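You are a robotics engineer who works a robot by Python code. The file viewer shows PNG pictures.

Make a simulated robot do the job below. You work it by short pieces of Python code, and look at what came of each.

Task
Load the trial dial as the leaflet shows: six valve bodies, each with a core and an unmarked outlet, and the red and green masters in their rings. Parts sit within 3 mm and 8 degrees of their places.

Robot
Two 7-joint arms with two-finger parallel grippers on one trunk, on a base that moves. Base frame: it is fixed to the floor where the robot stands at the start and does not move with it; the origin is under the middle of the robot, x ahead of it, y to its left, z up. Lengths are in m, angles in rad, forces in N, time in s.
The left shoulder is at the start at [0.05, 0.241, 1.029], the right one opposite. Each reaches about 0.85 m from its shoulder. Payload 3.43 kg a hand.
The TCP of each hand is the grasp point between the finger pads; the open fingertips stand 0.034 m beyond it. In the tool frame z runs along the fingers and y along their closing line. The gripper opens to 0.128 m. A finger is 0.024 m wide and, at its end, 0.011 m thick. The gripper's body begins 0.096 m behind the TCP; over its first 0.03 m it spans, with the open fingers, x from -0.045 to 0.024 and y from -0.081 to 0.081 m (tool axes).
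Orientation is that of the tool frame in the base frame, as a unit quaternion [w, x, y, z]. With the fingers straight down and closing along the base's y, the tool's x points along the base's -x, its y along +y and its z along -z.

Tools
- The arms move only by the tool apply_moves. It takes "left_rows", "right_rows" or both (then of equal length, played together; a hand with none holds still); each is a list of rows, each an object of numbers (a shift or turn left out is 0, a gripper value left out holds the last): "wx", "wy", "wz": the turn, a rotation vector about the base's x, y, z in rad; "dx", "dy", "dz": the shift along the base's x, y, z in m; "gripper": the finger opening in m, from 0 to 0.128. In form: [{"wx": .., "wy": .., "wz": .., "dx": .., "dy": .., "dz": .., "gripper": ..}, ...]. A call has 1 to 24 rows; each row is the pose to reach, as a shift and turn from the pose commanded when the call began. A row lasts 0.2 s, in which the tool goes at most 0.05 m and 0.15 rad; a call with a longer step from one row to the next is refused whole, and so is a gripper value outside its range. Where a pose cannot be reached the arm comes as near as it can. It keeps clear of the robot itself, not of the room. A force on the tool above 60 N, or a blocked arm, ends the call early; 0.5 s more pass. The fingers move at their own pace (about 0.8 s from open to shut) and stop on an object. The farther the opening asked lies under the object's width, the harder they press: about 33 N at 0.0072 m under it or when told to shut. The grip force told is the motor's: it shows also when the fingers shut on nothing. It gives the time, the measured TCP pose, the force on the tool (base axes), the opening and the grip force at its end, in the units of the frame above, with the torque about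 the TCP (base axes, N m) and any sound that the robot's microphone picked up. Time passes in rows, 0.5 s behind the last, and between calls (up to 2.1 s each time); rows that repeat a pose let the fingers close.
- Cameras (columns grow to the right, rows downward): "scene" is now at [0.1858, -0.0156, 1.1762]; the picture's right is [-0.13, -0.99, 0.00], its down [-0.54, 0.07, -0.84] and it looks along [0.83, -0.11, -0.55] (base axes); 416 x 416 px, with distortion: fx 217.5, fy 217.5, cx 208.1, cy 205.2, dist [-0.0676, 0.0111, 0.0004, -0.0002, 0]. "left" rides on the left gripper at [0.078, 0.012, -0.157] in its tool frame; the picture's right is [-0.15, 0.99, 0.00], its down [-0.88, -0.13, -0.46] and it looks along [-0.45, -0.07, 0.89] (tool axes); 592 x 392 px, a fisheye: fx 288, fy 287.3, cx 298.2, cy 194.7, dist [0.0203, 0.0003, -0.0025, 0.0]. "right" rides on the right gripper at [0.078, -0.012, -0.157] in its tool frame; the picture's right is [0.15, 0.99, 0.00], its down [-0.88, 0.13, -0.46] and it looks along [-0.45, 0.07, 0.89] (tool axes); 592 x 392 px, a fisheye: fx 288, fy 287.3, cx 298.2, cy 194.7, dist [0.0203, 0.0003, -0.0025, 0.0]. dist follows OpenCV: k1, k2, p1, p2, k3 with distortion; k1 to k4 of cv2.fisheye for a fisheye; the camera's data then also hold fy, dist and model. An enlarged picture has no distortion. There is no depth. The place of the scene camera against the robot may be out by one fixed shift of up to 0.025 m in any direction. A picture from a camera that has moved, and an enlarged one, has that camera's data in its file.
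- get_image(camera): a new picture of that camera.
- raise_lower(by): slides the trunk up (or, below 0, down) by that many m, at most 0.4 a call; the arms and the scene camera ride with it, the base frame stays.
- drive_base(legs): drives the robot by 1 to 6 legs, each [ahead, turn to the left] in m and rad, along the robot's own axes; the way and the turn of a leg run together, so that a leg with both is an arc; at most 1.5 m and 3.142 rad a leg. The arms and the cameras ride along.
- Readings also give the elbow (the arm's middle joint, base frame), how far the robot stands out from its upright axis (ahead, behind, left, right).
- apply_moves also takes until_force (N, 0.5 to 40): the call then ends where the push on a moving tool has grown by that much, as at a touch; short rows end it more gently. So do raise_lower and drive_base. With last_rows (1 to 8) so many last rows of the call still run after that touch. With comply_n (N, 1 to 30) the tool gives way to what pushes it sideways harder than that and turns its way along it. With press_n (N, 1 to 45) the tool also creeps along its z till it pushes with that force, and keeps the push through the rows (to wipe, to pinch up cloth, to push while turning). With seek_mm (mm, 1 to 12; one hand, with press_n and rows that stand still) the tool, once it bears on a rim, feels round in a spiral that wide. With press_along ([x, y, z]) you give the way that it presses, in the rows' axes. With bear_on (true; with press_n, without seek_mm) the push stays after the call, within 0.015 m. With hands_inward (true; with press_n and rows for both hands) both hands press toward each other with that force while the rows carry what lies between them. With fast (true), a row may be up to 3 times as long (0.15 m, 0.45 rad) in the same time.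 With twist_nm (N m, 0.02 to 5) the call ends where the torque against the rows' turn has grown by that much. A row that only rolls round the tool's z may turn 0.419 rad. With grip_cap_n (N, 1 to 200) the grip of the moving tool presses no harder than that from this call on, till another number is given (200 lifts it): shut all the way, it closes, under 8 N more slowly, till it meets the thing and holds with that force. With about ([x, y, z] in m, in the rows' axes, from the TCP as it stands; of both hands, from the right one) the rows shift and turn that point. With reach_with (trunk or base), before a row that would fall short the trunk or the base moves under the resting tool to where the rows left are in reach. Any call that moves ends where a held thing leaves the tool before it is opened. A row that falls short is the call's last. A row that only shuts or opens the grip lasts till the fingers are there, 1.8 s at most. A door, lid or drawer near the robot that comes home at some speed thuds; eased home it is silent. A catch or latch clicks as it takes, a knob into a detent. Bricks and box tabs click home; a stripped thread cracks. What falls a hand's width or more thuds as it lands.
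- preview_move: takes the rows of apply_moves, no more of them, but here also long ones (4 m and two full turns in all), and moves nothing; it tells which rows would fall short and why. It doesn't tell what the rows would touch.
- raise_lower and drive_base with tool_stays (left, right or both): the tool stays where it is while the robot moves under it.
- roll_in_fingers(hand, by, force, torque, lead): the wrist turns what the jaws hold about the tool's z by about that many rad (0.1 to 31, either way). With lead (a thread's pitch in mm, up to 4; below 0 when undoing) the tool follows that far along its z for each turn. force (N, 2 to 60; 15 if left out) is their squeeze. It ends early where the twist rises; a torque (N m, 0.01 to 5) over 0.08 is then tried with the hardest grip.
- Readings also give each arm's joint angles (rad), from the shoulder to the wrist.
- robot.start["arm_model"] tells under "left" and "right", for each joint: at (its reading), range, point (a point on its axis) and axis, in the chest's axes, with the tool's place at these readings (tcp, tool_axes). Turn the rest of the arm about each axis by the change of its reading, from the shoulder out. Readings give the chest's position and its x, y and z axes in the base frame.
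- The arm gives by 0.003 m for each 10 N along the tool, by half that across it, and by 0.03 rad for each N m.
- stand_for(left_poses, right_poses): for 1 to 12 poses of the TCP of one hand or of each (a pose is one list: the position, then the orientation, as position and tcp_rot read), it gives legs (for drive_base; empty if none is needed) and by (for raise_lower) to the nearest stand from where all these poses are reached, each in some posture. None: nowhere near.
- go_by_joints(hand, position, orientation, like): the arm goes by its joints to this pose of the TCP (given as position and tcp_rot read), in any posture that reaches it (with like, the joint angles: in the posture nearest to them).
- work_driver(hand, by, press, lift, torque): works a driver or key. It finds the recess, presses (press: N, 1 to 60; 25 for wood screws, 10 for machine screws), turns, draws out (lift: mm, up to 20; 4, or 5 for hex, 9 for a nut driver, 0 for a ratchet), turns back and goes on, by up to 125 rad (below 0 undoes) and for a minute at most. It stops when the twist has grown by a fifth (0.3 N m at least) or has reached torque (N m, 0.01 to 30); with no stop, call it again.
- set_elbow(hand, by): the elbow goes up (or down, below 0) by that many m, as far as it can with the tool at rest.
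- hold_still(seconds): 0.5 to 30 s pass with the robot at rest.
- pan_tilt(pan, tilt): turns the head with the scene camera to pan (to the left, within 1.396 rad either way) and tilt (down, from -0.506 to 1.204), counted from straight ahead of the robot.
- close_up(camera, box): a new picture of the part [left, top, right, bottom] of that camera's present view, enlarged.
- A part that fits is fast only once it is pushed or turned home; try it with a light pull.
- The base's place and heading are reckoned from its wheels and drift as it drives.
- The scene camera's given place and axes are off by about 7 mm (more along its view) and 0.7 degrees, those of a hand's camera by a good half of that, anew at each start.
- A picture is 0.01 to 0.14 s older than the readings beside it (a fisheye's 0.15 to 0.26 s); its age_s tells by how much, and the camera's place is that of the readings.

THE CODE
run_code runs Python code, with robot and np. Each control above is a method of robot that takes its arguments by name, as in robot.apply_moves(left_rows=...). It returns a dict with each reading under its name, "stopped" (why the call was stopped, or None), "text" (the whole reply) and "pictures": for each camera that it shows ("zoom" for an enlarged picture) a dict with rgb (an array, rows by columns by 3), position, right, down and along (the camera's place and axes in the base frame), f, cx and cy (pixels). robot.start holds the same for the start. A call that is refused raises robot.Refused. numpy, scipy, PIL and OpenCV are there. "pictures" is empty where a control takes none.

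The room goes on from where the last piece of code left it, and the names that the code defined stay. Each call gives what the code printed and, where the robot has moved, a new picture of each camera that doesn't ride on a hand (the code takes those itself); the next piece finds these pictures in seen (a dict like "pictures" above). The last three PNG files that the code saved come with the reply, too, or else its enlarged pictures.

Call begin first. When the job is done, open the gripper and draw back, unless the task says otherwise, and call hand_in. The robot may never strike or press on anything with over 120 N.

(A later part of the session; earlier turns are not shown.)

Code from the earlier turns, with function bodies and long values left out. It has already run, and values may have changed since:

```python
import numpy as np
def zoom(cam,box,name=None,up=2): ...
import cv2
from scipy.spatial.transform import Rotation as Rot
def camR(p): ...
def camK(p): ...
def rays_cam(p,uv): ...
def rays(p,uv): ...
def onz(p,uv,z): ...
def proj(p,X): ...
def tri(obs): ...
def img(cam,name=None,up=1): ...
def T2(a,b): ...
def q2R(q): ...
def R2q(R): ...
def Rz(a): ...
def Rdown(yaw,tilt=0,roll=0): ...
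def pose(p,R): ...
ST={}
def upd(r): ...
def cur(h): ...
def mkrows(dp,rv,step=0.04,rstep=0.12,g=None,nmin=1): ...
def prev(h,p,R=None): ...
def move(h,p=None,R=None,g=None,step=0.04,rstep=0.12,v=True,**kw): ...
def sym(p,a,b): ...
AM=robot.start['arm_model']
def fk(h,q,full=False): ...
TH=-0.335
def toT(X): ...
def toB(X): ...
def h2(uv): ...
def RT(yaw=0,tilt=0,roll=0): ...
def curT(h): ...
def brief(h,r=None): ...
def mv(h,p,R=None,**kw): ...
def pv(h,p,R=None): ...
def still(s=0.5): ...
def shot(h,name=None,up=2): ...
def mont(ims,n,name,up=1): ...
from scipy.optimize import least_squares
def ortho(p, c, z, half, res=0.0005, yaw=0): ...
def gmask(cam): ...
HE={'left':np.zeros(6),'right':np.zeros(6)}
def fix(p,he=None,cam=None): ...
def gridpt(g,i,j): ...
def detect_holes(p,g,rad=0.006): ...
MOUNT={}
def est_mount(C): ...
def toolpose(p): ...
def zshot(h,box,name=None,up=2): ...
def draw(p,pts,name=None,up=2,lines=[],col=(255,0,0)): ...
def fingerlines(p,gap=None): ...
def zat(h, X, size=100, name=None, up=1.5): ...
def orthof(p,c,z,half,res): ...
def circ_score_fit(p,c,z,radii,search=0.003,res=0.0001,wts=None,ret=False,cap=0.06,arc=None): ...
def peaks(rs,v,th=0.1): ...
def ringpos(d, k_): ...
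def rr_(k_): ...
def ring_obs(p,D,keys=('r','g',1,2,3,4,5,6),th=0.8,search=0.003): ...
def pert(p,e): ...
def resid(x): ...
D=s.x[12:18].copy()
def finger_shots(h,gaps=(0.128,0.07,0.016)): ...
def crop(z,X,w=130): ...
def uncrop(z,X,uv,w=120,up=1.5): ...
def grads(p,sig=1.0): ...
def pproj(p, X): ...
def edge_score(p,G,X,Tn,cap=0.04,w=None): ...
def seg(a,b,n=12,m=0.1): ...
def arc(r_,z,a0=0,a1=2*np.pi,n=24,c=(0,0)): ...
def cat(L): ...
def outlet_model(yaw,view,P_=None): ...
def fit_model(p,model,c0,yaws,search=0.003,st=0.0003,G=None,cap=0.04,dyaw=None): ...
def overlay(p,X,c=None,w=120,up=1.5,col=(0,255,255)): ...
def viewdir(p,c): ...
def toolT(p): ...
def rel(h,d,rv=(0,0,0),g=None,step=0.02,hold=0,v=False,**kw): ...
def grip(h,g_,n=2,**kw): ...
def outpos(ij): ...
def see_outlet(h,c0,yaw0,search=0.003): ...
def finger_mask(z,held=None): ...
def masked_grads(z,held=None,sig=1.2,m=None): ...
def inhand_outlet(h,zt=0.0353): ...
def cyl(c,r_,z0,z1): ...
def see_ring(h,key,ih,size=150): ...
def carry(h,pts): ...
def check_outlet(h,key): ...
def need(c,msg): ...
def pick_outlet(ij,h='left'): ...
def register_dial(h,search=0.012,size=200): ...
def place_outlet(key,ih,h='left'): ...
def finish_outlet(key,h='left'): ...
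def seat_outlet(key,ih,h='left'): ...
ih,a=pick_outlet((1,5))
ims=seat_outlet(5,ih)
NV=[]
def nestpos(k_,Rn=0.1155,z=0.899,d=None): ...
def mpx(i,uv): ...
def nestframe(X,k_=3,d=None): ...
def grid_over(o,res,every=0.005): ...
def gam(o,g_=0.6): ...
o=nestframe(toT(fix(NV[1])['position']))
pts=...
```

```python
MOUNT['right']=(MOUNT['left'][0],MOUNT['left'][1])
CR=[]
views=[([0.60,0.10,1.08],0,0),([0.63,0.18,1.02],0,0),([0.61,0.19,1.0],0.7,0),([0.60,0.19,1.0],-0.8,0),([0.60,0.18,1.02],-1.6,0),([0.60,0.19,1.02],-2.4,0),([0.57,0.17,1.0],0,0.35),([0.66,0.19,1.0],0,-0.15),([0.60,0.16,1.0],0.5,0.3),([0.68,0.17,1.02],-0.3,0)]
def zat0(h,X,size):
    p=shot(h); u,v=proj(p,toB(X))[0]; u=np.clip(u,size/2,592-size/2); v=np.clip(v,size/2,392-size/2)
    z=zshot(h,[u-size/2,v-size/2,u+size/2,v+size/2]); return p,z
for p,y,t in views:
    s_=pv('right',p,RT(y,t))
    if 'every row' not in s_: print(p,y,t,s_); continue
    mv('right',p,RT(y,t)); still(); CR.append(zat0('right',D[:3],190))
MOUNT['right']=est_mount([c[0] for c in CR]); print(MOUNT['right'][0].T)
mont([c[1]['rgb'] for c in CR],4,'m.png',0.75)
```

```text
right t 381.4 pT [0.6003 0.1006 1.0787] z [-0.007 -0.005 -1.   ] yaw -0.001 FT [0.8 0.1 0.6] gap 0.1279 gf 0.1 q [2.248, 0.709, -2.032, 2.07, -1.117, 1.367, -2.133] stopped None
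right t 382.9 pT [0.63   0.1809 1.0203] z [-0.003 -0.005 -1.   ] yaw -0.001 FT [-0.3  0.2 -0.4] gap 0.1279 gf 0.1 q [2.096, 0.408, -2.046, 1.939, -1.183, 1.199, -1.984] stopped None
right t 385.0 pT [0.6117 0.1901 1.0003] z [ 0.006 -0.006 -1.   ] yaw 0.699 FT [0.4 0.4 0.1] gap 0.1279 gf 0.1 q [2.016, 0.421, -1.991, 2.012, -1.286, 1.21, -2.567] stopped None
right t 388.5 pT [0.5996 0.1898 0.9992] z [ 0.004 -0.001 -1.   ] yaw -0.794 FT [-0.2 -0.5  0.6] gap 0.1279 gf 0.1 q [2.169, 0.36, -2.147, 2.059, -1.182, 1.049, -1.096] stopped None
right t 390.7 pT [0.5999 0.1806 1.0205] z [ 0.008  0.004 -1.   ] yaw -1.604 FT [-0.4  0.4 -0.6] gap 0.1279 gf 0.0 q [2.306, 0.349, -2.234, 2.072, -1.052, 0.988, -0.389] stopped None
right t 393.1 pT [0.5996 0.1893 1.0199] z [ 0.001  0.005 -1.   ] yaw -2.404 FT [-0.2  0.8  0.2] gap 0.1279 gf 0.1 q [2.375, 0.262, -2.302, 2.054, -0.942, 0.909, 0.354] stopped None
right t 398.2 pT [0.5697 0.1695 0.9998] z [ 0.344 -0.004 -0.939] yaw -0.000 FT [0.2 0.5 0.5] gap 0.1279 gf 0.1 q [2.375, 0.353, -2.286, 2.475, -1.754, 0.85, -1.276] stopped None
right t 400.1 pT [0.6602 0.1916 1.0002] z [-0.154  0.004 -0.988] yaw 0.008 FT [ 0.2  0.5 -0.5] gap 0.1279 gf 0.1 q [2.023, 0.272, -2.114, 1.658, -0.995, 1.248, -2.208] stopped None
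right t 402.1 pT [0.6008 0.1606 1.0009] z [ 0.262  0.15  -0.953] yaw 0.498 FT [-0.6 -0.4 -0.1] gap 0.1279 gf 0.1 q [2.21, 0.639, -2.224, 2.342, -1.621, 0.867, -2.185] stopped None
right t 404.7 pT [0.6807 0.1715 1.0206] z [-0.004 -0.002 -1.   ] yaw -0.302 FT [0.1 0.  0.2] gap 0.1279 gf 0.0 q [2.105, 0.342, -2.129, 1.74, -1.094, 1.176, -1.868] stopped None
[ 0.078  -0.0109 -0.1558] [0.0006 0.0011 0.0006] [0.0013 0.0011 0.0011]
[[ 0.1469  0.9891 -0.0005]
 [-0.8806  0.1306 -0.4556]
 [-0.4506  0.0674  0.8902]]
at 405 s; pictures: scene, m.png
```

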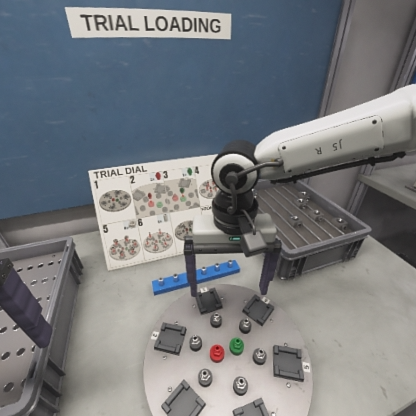

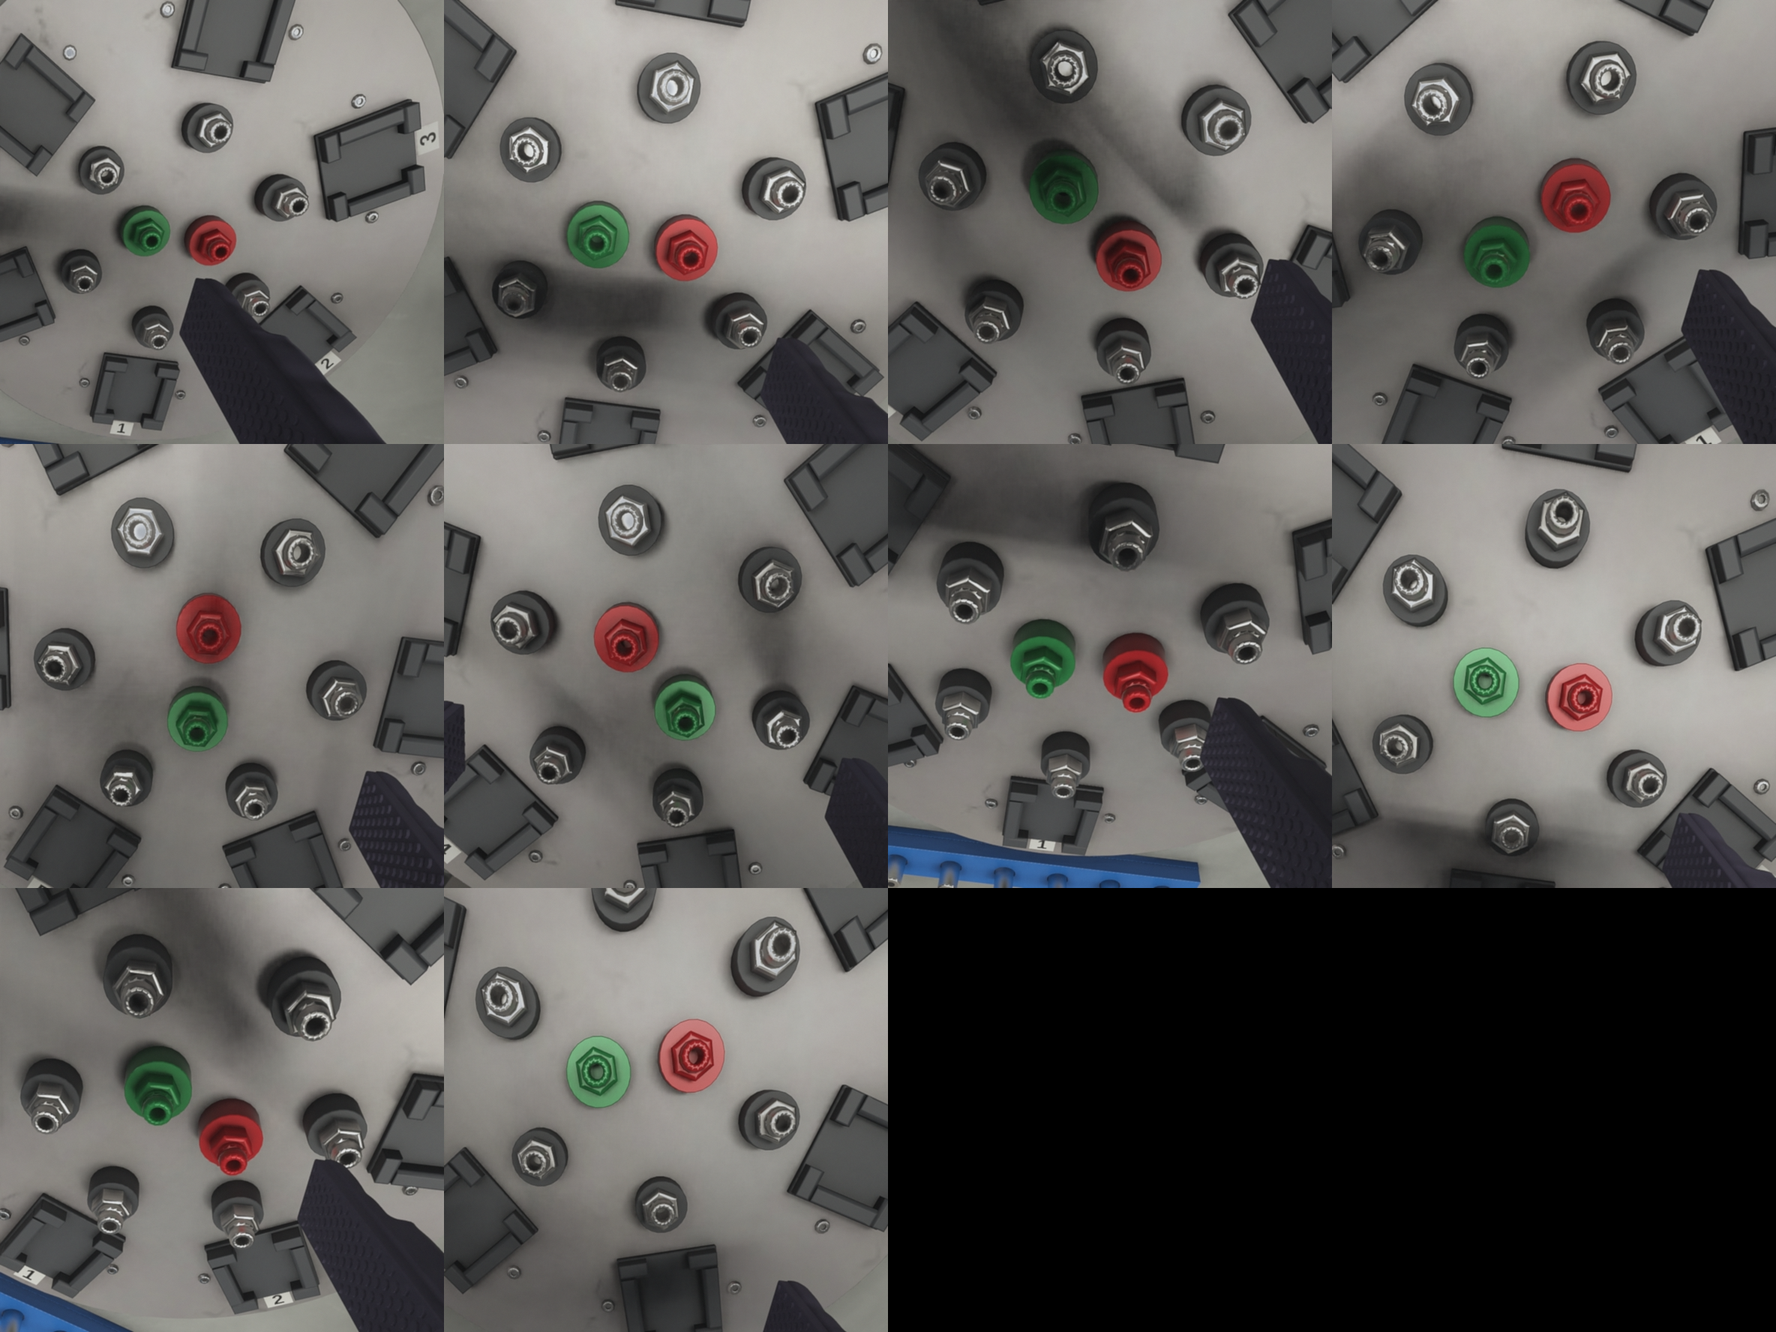

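```python
def dial_model(y,view=None):
    L=[]; d_=np.r_[0,0,0,y,D[4],D[5]]
    for k_ in ('r','g',1,2,3,4,5,6): L.append(arc(0.0143 if k_ in('r','g') else 0.0128,0,n=24,c=ringpos(d_,k_)))
    return cat(L)
def ring_obs2(z,search=0.012):
    p=fix(z); c,y,sc=fit_model(p,dial_model,D[:3],D[3]+np.arange(-0.03,0.031,0.01),search,0.0006,G=masked_grads(z,None,2.0),cap=0.03)
    d_=np.r_[c,y,D[4],D[5]]; G=masked_grads(z,None,1.0); out=[]
    for k_ in ('r','g',1,2,3,4,5,6):
        r_=0.0143 if k_ in('r','g') else 0.0128
        c1,_,s1=fit_model(p,lambda y,v:arc(r_,0,n=90),ringpos(d_,k_),[0],0.001,0.0002,G=G)
        if s1>0.5: out.append((k_,pproj(p,c1)))
    return out,c,sc
for it in range(2):
    RR=[ring_obs2(c[1],0.012 if it==0 else 0.003) for c in CR]; print([(len(r_[0]),round(r_[2],2)) for r_ in RR])
    def resid(x):
        he=x[:6];d_=np.r_[x[6:10],D[4],D[5]];E=x[10:].reshape(-1,6);rs=[]
        for n_,(d,(ob,_,_)) in enumerate(zip(CR,RR)):
            q=pert(fix(d[1],he),E[n_]); X=np.array([ringpos(d_,k_) for k_,_ in ob]); rs.append(((pproj(q,X)-np.array([o[1] for o in ob]))/0.4).ravel())
        rs.append((E/np.array([.0015]*3+[.0007]*3)).ravel()); rs.append(he/np.array([.007]*3+[.004]*3)); rs.append((d_[:4]-D[:4])/np.array([.0015,.0015,.001,.005]))
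        return np.concatenate(rs)
    s=least_squares(resid,np.r_[HE['right'],D[:4],np.zeros(6*len(CR))],loss='soft_l1',f_scale=2,x_scale=0.001)
    sd=np.sqrt(np.diag(np.linalg.inv(s.jac.T@s.jac))); HE['right']=s.x[:6].copy()
    print(s.x[:10],sd[:10],np.sqrt(np.mean(s.fun**2)))
mv('right',[0.60,-0.02,1.05],RT())
FSR=finger_shots('right')
mont([np.asarray(draw(fix(z),[],None,1,fingerlines(z))) for z in FSR[0::2]+FSR[1::2]],3,'m.png')
```

```text
[(8, np.float64(0.83)), (8, np.float64(0.84)), (8, np.float64(0.85)), (8, np.float64(0.83)), (8, np.float64(0.88)), (8, np.float64(0.86)), (8, np.float64(0.76)), (8, np.float64(0.84)), (8, np.float64(0.81)), (7, np.float64(0.81))]
[ 0.0012  0.0038  0.005   0.0046  0.0046  0.004   0.6082  0.1997  0.9104 -0.0021] [0.0015 0.0024 0.0029 0.0006 0.0007 0.0008 0.0004 0.0004 0.0009 0.0034] 0.9572883453010979
[(7, np.float64(0.83)), (8, np.float64(0.86)), (8, np.float64(0.85)), (8, np.float64(0.85)), (8, np.float64(0.88)), (8, np.float64(0.87)), (8, np.float64(0.76)), (8, np.float64(0.86)), (8, np.float64(0.81)), (7, np.float64(0.81))]
[ 0.0009  0.0059  0.0057  0.0039  0.0046  0.0039  0.6082  0.1996  0.9104 -0.0017] [0.0015 0.0024 0.003  0.0006 0.0007 0.0008 0.0004 0.0004 0.0009 0.0034] 1.067869126989981
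right t 406.8 pT [ 0.5988 -0.0211  1.0491] z [ 0.006  0.003 -1.   ] yaw 0.005 FT [ 0.1  1.1 -0.4] gap 0.1279 gf 0.0 q [2.25, 1.051, -2.168, 2.046, -1.281, 1.435, -2.45] stopped None
at 412 s; pictures: scene, m.png
```

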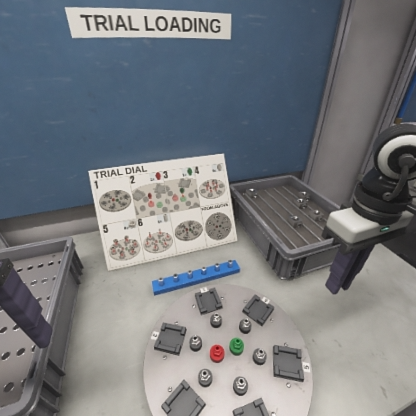

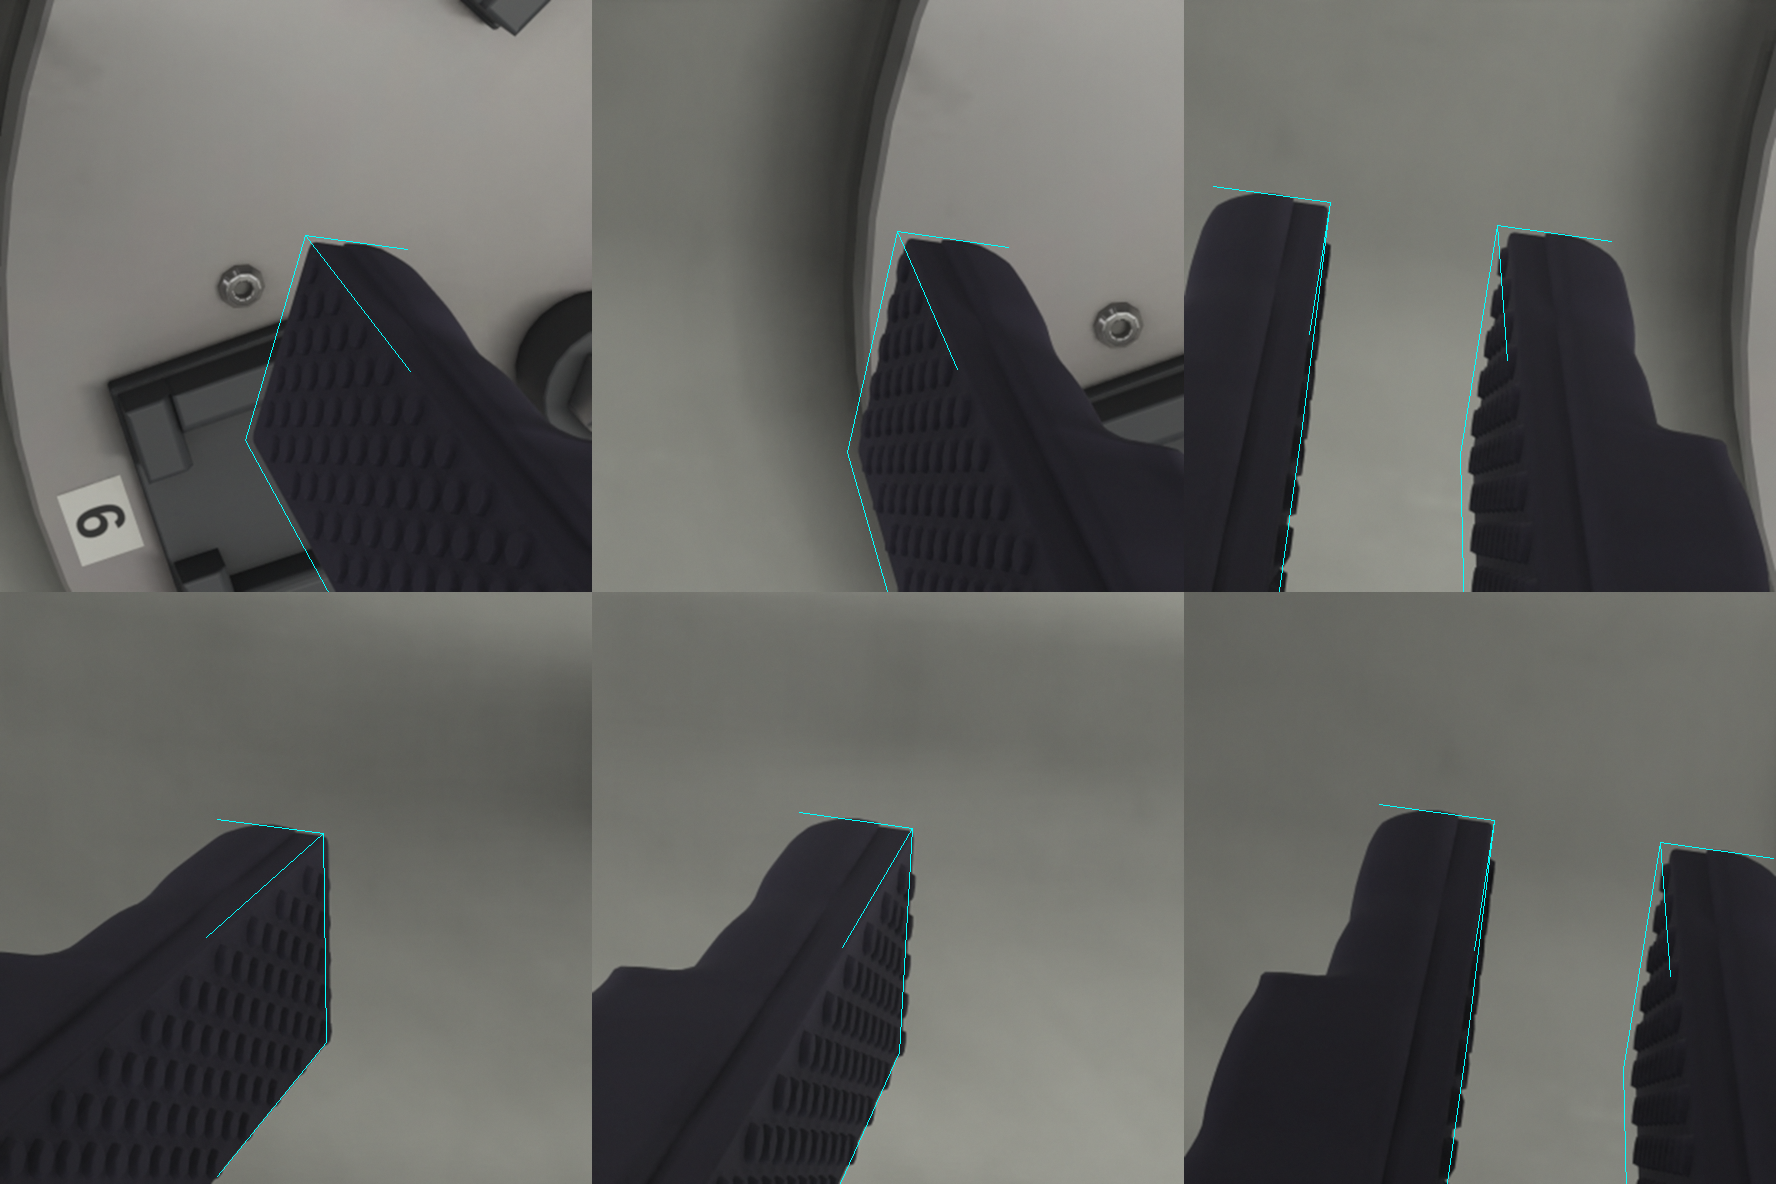

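```python
MOUNT['right']=(MOUNT['right'][0],MOUNT['right'][1]-np.array([-0.0003,0.00045,0]))
grip('right',0.128,2)
BV=[]
for p,y,t in [([0.72,-0.12,1.14],0,0.3),([0.84,-0.15,1.12],-0.3,0.45),([0.86,-0.05,1.12],-0.6,0.45)]:
    s_=pv('right',p,RT(y,t))
    if 'every row' not in s_: print(p,y,t,s_); continue
    mv('right',p,RT(y,t)); still(); BV.append((shot('right'),zat('right',[0.92,-0.2,0.96],260)))
mont([b[0]['rgb'] for b in BV],3,'a.png'); mont([b[1]['rgb'] for b in BV],3,'m.png')
```

```text
right t 414.4 pT [ 0.7189 -0.1211  1.1404] z [ 0.291 -0.002 -0.957] yaw -0.004 FT [ 0.3 -0.9  0.7] gap 0.1281 gf 0.1 q [2.265, 1.018, -2.068, 1.58, -1.316, 1.4, -2.824] stopped None
right t 416.2 pT [ 0.8411 -0.1499  1.1205] z [ 0.416 -0.126 -0.901] yaw -0.295 FT [-0.3  0.9  0.1] gap 0.1281 gf 0.1 q [2.068, 0.744, -2.086, 1.182, -1.389, 1.166, -2.639] stopped None
right t 417.7 pT [ 0.8591 -0.0482  1.1181] z [ 0.358 -0.247 -0.9  ] yaw -0.604 FT [-0.6  0.5 -1. ] gap 0.1281 gf 0.0 q [2.075, 0.489, -2.108, 1.215, -1.459, 1.253, -2.056] stopped None
at 418 s; pictures: scene, a.png, m.png
```

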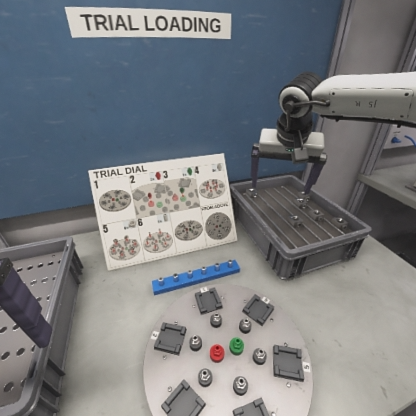

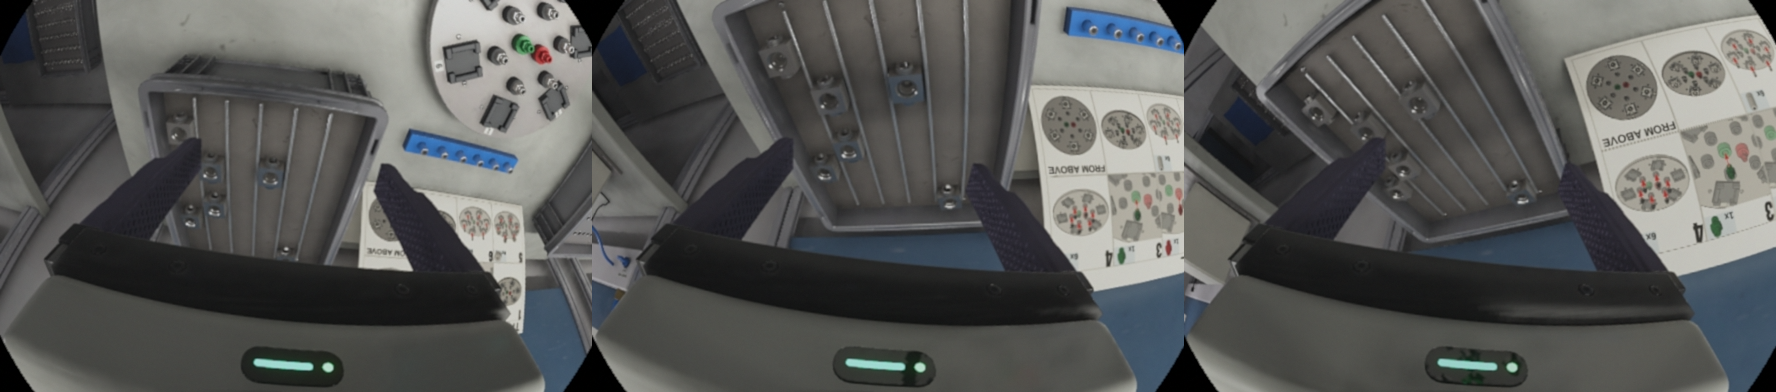

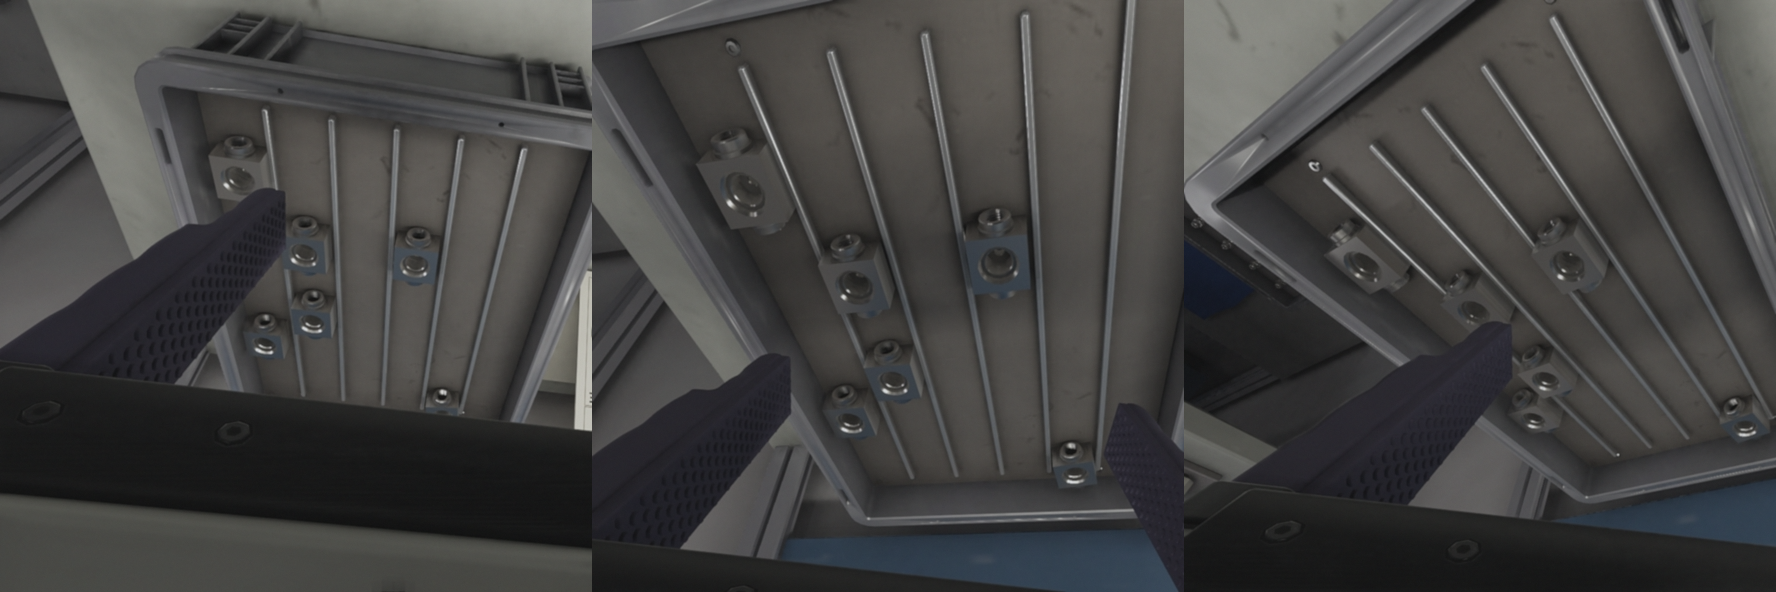

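```python
def t3(L): 
    X,e=tri([(fix(b[1]),np.array(uv)-[592*i,0]) for i,(b,uv) in enumerate(zip(BV,L)) if uv is not None]); return toT(X),np.round(np.array(e)*1000,1)
for n,L in {'A':[(238,179),(745,190),(1360,266)],'B':[(305,254),(854,284),(1474,310)],'C':[(415,265),(997,263),(1569,266)],'D':[(313,321),(894,380),(1545,378)],'E':[(265,343),(851,422),(1534,418)],'F':[None,(1075,473),(1746,427)],
  'rail1 near':[(265,110),(744,70),(1328,180)],'rail1 far':[(303,395),(911,477),(1617,455)],'rail4 near':[(460,139),(1025,15),(1486,67)],'rim far R':[None,(860,523),(1586,500)],'rim near R':[(138,66),None,(1186,195)]}.items(): print(n,*t3(L))
mont([gam(ortho(fix(b[1]),(0.94,-0.18),0.967,(0.22,0.17),0.0006)) for b in BV],3,'m.png')
Z=zat('right',[0.89,-0.15,0.96],70,'a.png')
```

```text
A [ 0.812  -0.2642  0.9658] [1.2 1.8 0.8]
B [ 0.8729 -0.2249  0.9642] [0.4 1.2 1. ]
C [ 0.8719 -0.1393  0.9627] [0.7 0.6 0.1]
D [ 0.9508 -0.2234  0.9646] [0.8 1.5 0.7]
E [ 0.9924 -0.2714  0.9626] [1.3 2.2 1. ]
F [ 1.0795 -0.0952  0.9629] [0.1 0.1]
rail1 near [ 0.7688 -0.247   0.9459] [1.  1.3 0.7]
rail1 far [ 1.0971 -0.25    0.9449] [0.1 0.7 0.6]
rail4 near [ 0.769  -0.1165  0.9457] [0.4 0.9 0.6]
rim far R [ 1.1262 -0.3059  0.9759] [1.7 1.7]
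rim near R [ 0.7357 -0.303   0.9771] [0.7 0.7]
at 418 s; pictures: m.png, a.png
```

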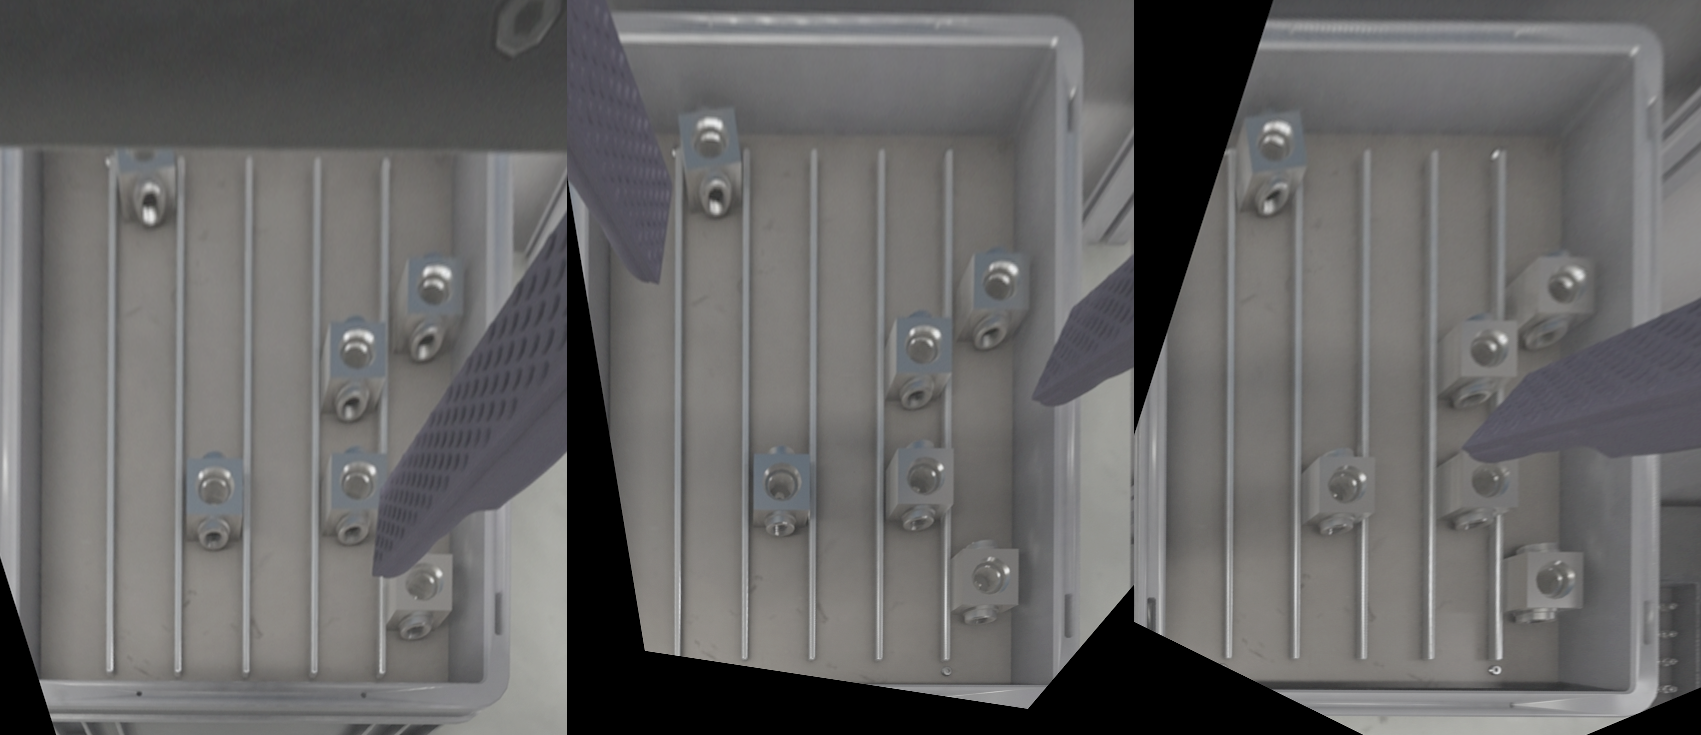

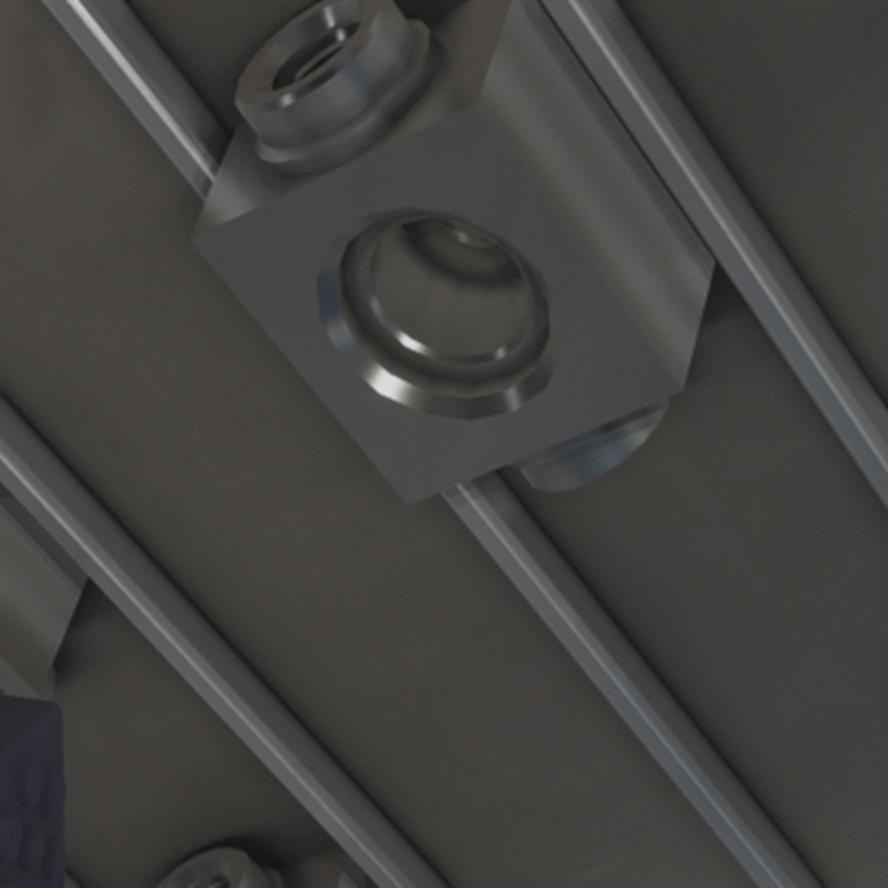

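```python
LO={h:np.array(AM[h]['range'])[:,0] for h in AM}; HI={h:np.array(AM[h]['range'])[:,1] for h in AM}
def ik(h,pT,R,stand,q0,zc=1.21,margin=0.06):
    Rc=Rz(TH+stand[2]); pc=toB([stand[0],stand[1],zc]); p=Rc.T@(toB(pT)-pc); Rr=Rc.T@R; q0=np.clip(q0,LO[h]+margin+1e-3,HI[h]-margin-1e-3)
    def f(q):
        a,b=fk(h,q); return np.r_[(a-p)*10,Rot.from_matrix(b@Rr.T).as_rotvec(),0.003*(q-q0)]
    s=least_squares(f,q0,bounds=(LO[h]+margin,HI[h]-margin),max_nfev=80); return s.x,np.linalg.norm(s.fun[:3])/10,np.linalg.norm(s.fun[3:6])
BOD={'A':[0.812,-0.266],'B':[0.873,-0.225],'C':[0.872,-0.139],'D':[0.951,-0.223],'E':[0.992,-0.271],'F':[1.080,-0.095]}
def tcp_for(c,R,zt): # fingertip centre at (c, zt)
    return np.array([c[0],c[1],zt])-(Rz(TH).T@R)[:,2]*0.034
qs=np.array([2.0,0.8,-2.0,1.3,-1.5,1.3,-2.2])
for stand in [(0.24,0.06,0.45),(0.24,0.10,0.45),(0.24,0.08,0.6)]:
    print(stand)
    for n,c in BOD.items():
        for t in np.arange(0,0.8,0.05):
            R=RT(0,t); q,e,er=ik('right',tcp_for(c,R,0.955),R,stand,qs)
            if e<0.001 and er<0.005 and q[3]>0.35: print(' ',n,round(t,2),q.round(2)); break
    for k_,yw in [(1,0),(2,1.047),(3,-1.047),(4,0),(5,1.047),(5,-2.094),(6,-1.047)]:
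        R=RT(yw); q,e,er=ik('right',tcp_for(nestpos(k_,0.1173),R,0.91),R,stand,qs); print('  nest',k_,q.round(2),round(e,4),round(er,3))
```

```text
(0.24, 0.06, 0.45)
  A 0.0 [ 2.03  1.56 -1.98  1.66 -1.56  1.61 -2.6 ]
  B 0.0 [ 2.    1.3  -2.08  1.4  -1.44  1.5  -2.62]
  C 0.0 [ 1.96  1.13 -2.07  1.45 -1.39  1.45 -2.42]
  D 0.0 [ 1.82  1.02 -2.01  0.89 -1.33  1.48 -2.86]
  E 0.2 [ 1.84  1.12 -2.02  0.91 -1.39  1.29 -2.92]
  F 0.35 [ 1.67  0.63 -1.93  0.54 -1.4   1.16 -2.78]
  nest 1 [ 1.78  0.35 -1.97  1.5  -1.34  1.27 -1.62] 0.0 0.0
  nest 2 [ 1.7   0.03 -1.87  1.25 -1.35  1.34 -2.56] 0.0 0.0
  nest 3 [ 1.78 -0.06 -1.88  1.54 -1.34  1.26 -0.11] 0.0 0.0
  nest 4 [ 1.87  0.1  -1.91  2.05 -1.44  1.17 -0.82] 0.0 0.0
  nest 5 [ 1.87  0.53 -1.97  2.31 -1.54  1.22 -2.02] 0.0 0.0
  nest 5 [ 1.92  0.51 -2.02  2.31 -1.52  1.17  1.12] 0.0 0.0
  nest 6 [ 1.93  0.64 -2.09  2.   -1.43  1.18 -0.38] 0.0 0.0
(0.24, 0.1, 0.45)
  A 0.0 [ 2.01  1.62 -1.95  1.59 -1.59  1.64 -2.71]
  B 0.0 [ 2.01  1.36 -2.07  1.36 -1.47  1.52 -2.72]
  C 0.0 [ 1.98  1.22 -2.08  1.44 -1.42  1.47 -2.51]
  D 0.0 [ 1.62  1.08 -1.61  0.83 -1.56  1.59 -2.94]
  E 0.3 [ 1.89  1.26 -2.05  1.03 -1.46  1.18 -2.94]
  F 0.35 [ 1.67  0.71 -1.93  0.56 -1.39  1.15 -2.84]
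  nest 1 [ 1.81  0.47 -2.    1.63 -1.36  1.25 -1.61] 0.0 0.0
  nest 2 [ 1.73  0.16 -1.89  1.44 -1.37  1.31 -2.51] 0.0 0.0
  nest 3 [ 1.86  0.03 -1.96  1.72 -1.31  1.17 -0.06] 0.0 0.0
  nest 4 [ 1.86  0.21 -1.91  2.2  -1.49  1.18 -0.77] 0.0 0.0
  nest 5 [ 1.89  0.67 -2.02  2.42 -1.58  1.22 -2.04] 0.0 0.0
  nest 5 [ 1.87  0.67 -2.    2.42 -1.59  1.24  1.1 ] 0.0 0.0
  nest 6 [ 1.94  0.78 -2.1   2.1  -1.48  1.21 -0.41] 0.0 0.0
(0.24, 0.08, 0.6)
  A 0.0 [ 1.92  1.86 -1.77  1.7  -1.65  1.72 -2.69]
  B 0.0 [ 2.01  1.62 -1.94  1.49 -1.6   1.64 -2.67]
  C 0.0 [ 2.03  1.47 -2.03  1.58 -1.53  1.57 -2.44]
  D 0.0 [ 1.97  1.33 -2.07  1.04 -1.43  1.52 -2.86]
  E 0.2 [ 1.85  1.43 -1.88  1.03 -1.56  1.36 -2.94]
  F 0.25 [ 1.71  0.88 -1.95  0.58 -1.36  1.26 -2.85]
  nest 1 [ 1.85  0.63 -2.04  1.74 -1.39  1.24 -1.51] 0.0 0.0
  nest 2 [ 1.76  0.31 -1.92  1.54 -1.38  1.29 -2.41] 0.0 0.0
  nest 3 [ 1.84  0.16 -1.95  1.78 -1.37  1.2   0.04] 0.0 0.0
  nest 4 [ 1.87  0.3  -1.93  2.24 -1.51  1.19 -0.66] 0.0 0.0
  nest 5 [ 2.13  0.63 -2.27  2.45 -1.48  1.03 -1.96] 0.0018 0.042
  nest 5 [ 2.23  0.56 -2.37  2.45 -1.44  0.92  1.16] 0.0018 0.042
  nest 6 [ 1.95  0.95 -2.12  2.2  -1.53  1.25 -0.31] 0.0 0.0
at 418 s; pictures: none, as the robot has not moved
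```

```python
def baseT():
    x,y,th=ST['robot x, y, heading']; p=toT([x,y,0]); return np.array([p[0],p[1],th-TH])
def tuck(h,ahead=0.36,side=0.25,z=1.15):
    b=baseT(); s_=1 if h=='left' else -1; p=np.array([b[0],b[1],z])+Rz(b[2])@np.array([ahead,s_*side,0]); return mv(h,p,RT(b[2]))
print(baseT())
tuck('right',0.40,0.25,1.14); tuck('left',0.38,0.25,1.14)
r=upd(robot.drive_base(legs=[[-0.16,0]])); print(r['stopped'],baseT())
b=baseT(); tgt=np.array([0.24-0.15*np.cos(0.45),0.06-0.15*np.sin(0.45)]); d=tgt-b[:2]; a=np.arctan2(d[1],d[0]); print(tgt,a,np.linalg.norm(d))
r=upd(robot.drive_base(legs=[[0,float(a-b[2])]])); print(r['stopped'],baseT()); print(r['stands out'])
robot.pan_tilt(pan=0,tilt=0.7)
```

```text
[ 0.2608  0.3327 -0.182 ]
right t 420.0 pT [0.6118 0.0141 1.1418] z [ 0.  0. -1.] yaw -0.187 FT [ 0.1  0.1 -0.7] gap 0.1281 gf 0.2 q [2.344, 0.908, -2.014, 1.92, -1.082, 1.6, -2.222] stopped None
left t 420.8 pT [0.6821 0.5062 1.1411] z [-0.004  0.002 -1.   ] yaw -0.187 FT [-0.4 -0.3 -0.1] gap 0.1281 gf 0.0 q [1.852, 0.993, -1.389, 1.993, 1.899, -1.881, 1.059] stopped None
None [ 0.1063  0.3588 -0.187 ]
[ 0.1049 -0.0052] -1.574678492486431 0.3640570533012939
None [ 0.1007  0.3554 -1.582 ]
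[0.449, 0.28, 0.555, 0.544]
at 427 s; pictures: scene
```

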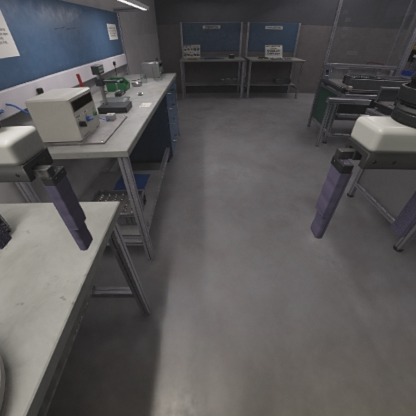

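```python
still(); q=np.array(ST['right_joint angles']); q2=q.copy(); q2[4]+=np.pi; q2[5]*=-1; q2[6]+=np.pi
print(q,q2,fk('right',q)[0],fk('right',q2)[0])
p,R=cur('right')
try:
    r=upd(robot.go_by_joints(hand='right',position=[float(x) for x in p],orientation=[float(x) for x in R2q(R)],like=[float(x) for x in q2])); print(r['text'])
except robot.Refused as e: print('refused',e)
```

```text
[ 2.337  0.906 -2.016  1.92  -1.086  1.597 -2.222] [ 2.337   0.906  -2.016   1.92    2.0556 -1.597   0.9196] [ 0.4002 -0.2473 -0.0829] [ 0.4002 -0.2472 -0.083 ]
time: 433.8
left_position: [0.3208, -0.1388, 1.1406]
left_tcp_rot: [0.001, 0.82, 0.572, 0.0]
left_contact_force: [0.1, 0.3, 0.5]
left_torque: [-0.02, 0.01, 0.0]
left_finger_gap: 0.1281
left_gripper_force: 0.0
left_joint angles: [1.847, 0.997, -1.388, 2.0, 1.892, -1.878, 1.063]
left_elbow: [0.5992, -0.0743, 1.2786]
right_position: [-0.1539, 0.0133, 1.1419]
right_tcp_rot: [-0.001, 0.82, 0.573, 0.0]
right_contact_force: [-0.4, -0.7, -0.2]
right_torque: [0.01, 0.01, -0.04]
right_finger_gap: 0.1281
right_gripper_force: 0.1
right_joint angles: [2.274, 0.927, -1.939, 1.923, 2.023, -1.635, 0.935]
right_elbow: [-0.3059, 0.2722, 1.3513]
trunk travel left (down, up): [-0.396, 0.005]
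robot x, y, heading: [0.2119, 0.3026, -1.917]
stands out: [0.448, 0.28, 0.556, 0.547]
chest position: [0.2167, 0.3043, 1.2263]
chest axes: [[-0.3415, -0.9399, 0.0002], [0.9399, -0.3415, -0.0002], [0.0002, 0.0001, 1.0]]
head pan, tilt: [0.002, 0.698]
at 434 s; pictures: scene
```

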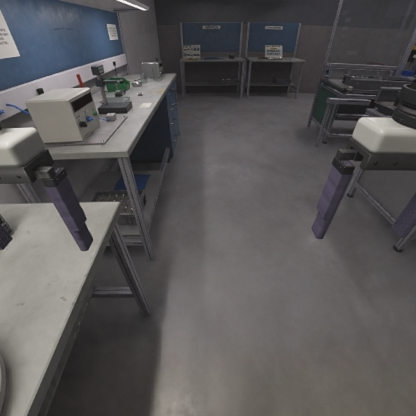

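```python
b=baseT(); d=tgt-b[:2]; a=np.arctan2(d[1],d[0])
r=upd(robot.drive_base(legs=[[0,float(a-b[2])],[float(np.linalg.norm(d)),0],[0,float(0.45-a)],[0.09,0]])); print(r['stopped'],baseT())
robot.pan_tilt(pan=-0.45,tilt=0.7); still()
b=baseT()
p=np.array([b[0],b[1],1.12])+Rz(b[2])@np.array([0.30,-0.30,0])
print(p,pv('right',p,RT(b[2]+1.57)))
A=shot('right','r.png')
```

```text
None [0.1888 0.0333 0.436 ]
[ 0.5879 -0.1116  1.12  ] every row is in reach
at 444 s; pictures: scene, r.png
```

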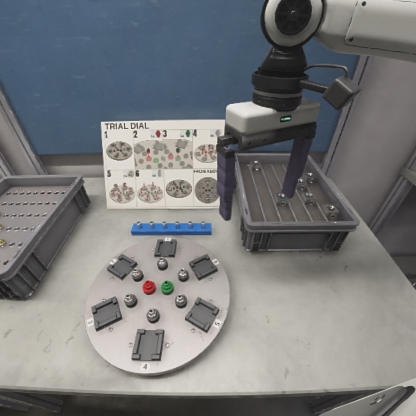

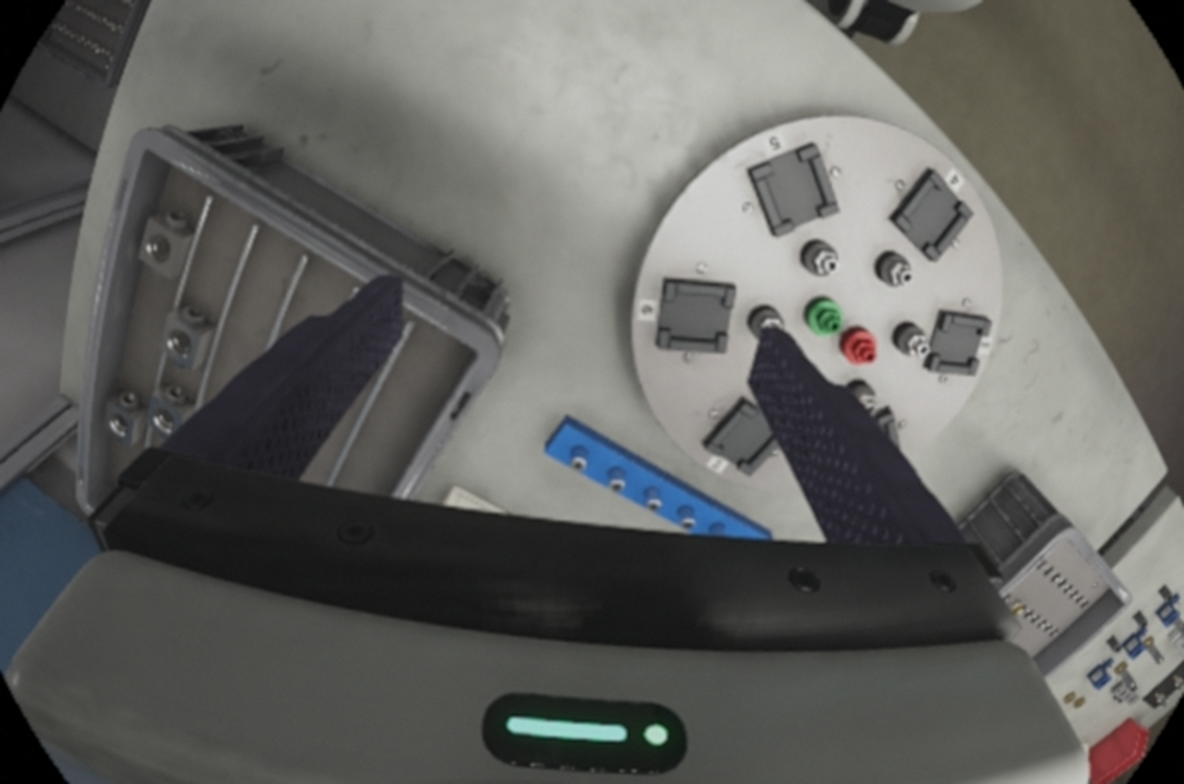

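```python
print(pv('left',[0.41,0.36,1.08],RT(-1.57,0.35)))
mv('left',[0.41,0.36,1.08],RT(-1.57,0.35)); still(); A=shot('left','l.png')
```

```text
every row is in reach
left t 448.1 pT [0.4109 0.3598 1.078 ] z [-0.   -0.34 -0.94] yaw -1.570 FT [-0.3 -0.2  0.2] gap 0.1281 gf 0.0 q [1.51, 1.1, -1.239, 2.114, 1.981, -1.623, -0.944] stopped None
at 449 s; pictures: scene, l.png
```

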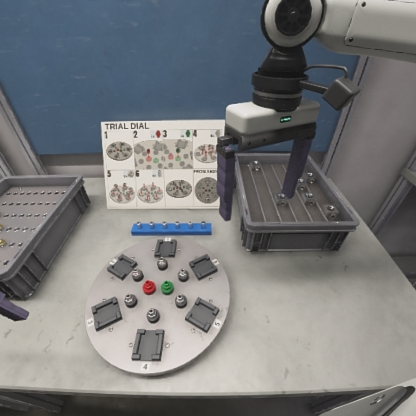

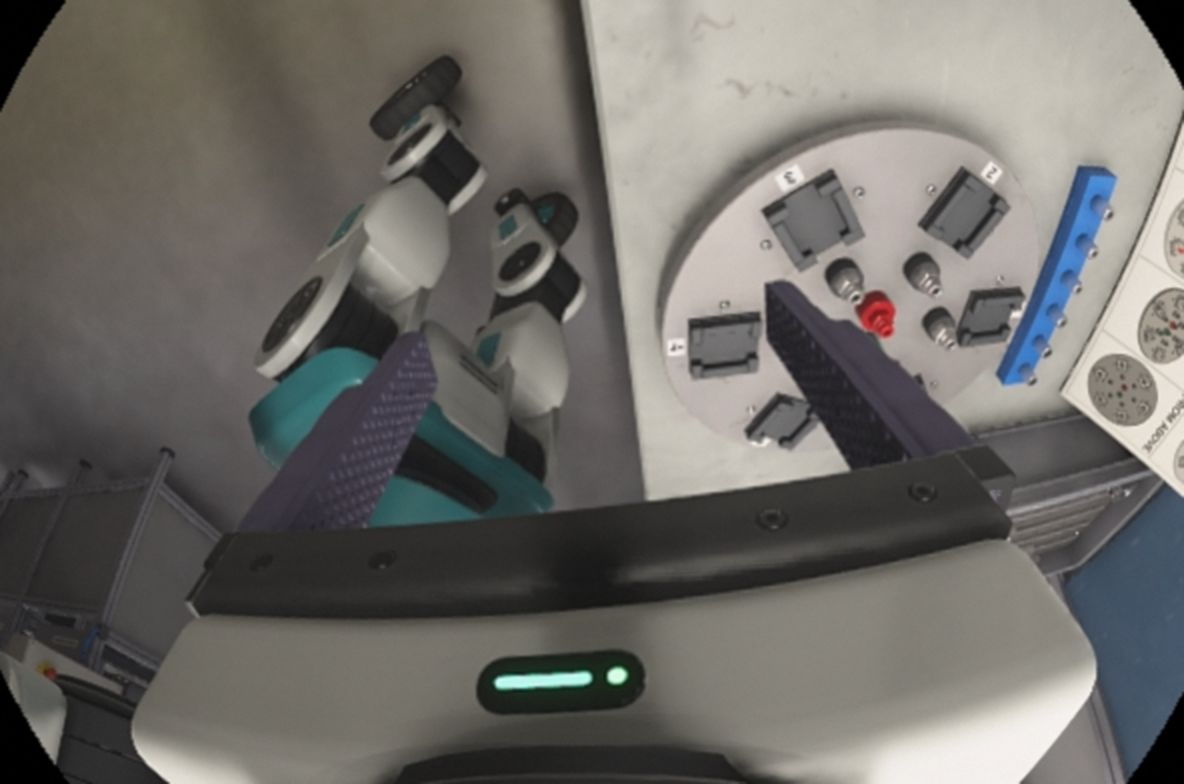

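```python
p=fix(A)
for z in (0.86,0.83): print(z,toT(onz(p,h2([(583,0),(610,200),(640,470),(555,420),(553,497),(570,380)]),z)))
```

```text
0.86 [[ 0.4238  0.4362  0.86  ]
 [ 0.4217  0.3008  0.86  ]
 [ 0.4149 -0.0149  0.86  ]
 [ 0.3429  0.0832  0.86  ]
 [ 0.3147 -0.048   0.86  ]
 [ 0.3659  0.1336  0.86  ]]
0.83 [[ 0.4239  0.4317  0.83  ]
 [ 0.4216  0.2846  0.83  ]
 [ 0.4142 -0.0583  0.83  ]
 [ 0.336   0.0482  0.83  ]
 [ 0.3054 -0.0942  0.83  ]
 [ 0.3611  0.1031  0.83  ]]
at 449 s; pictures: none, as the robot has not moved
```

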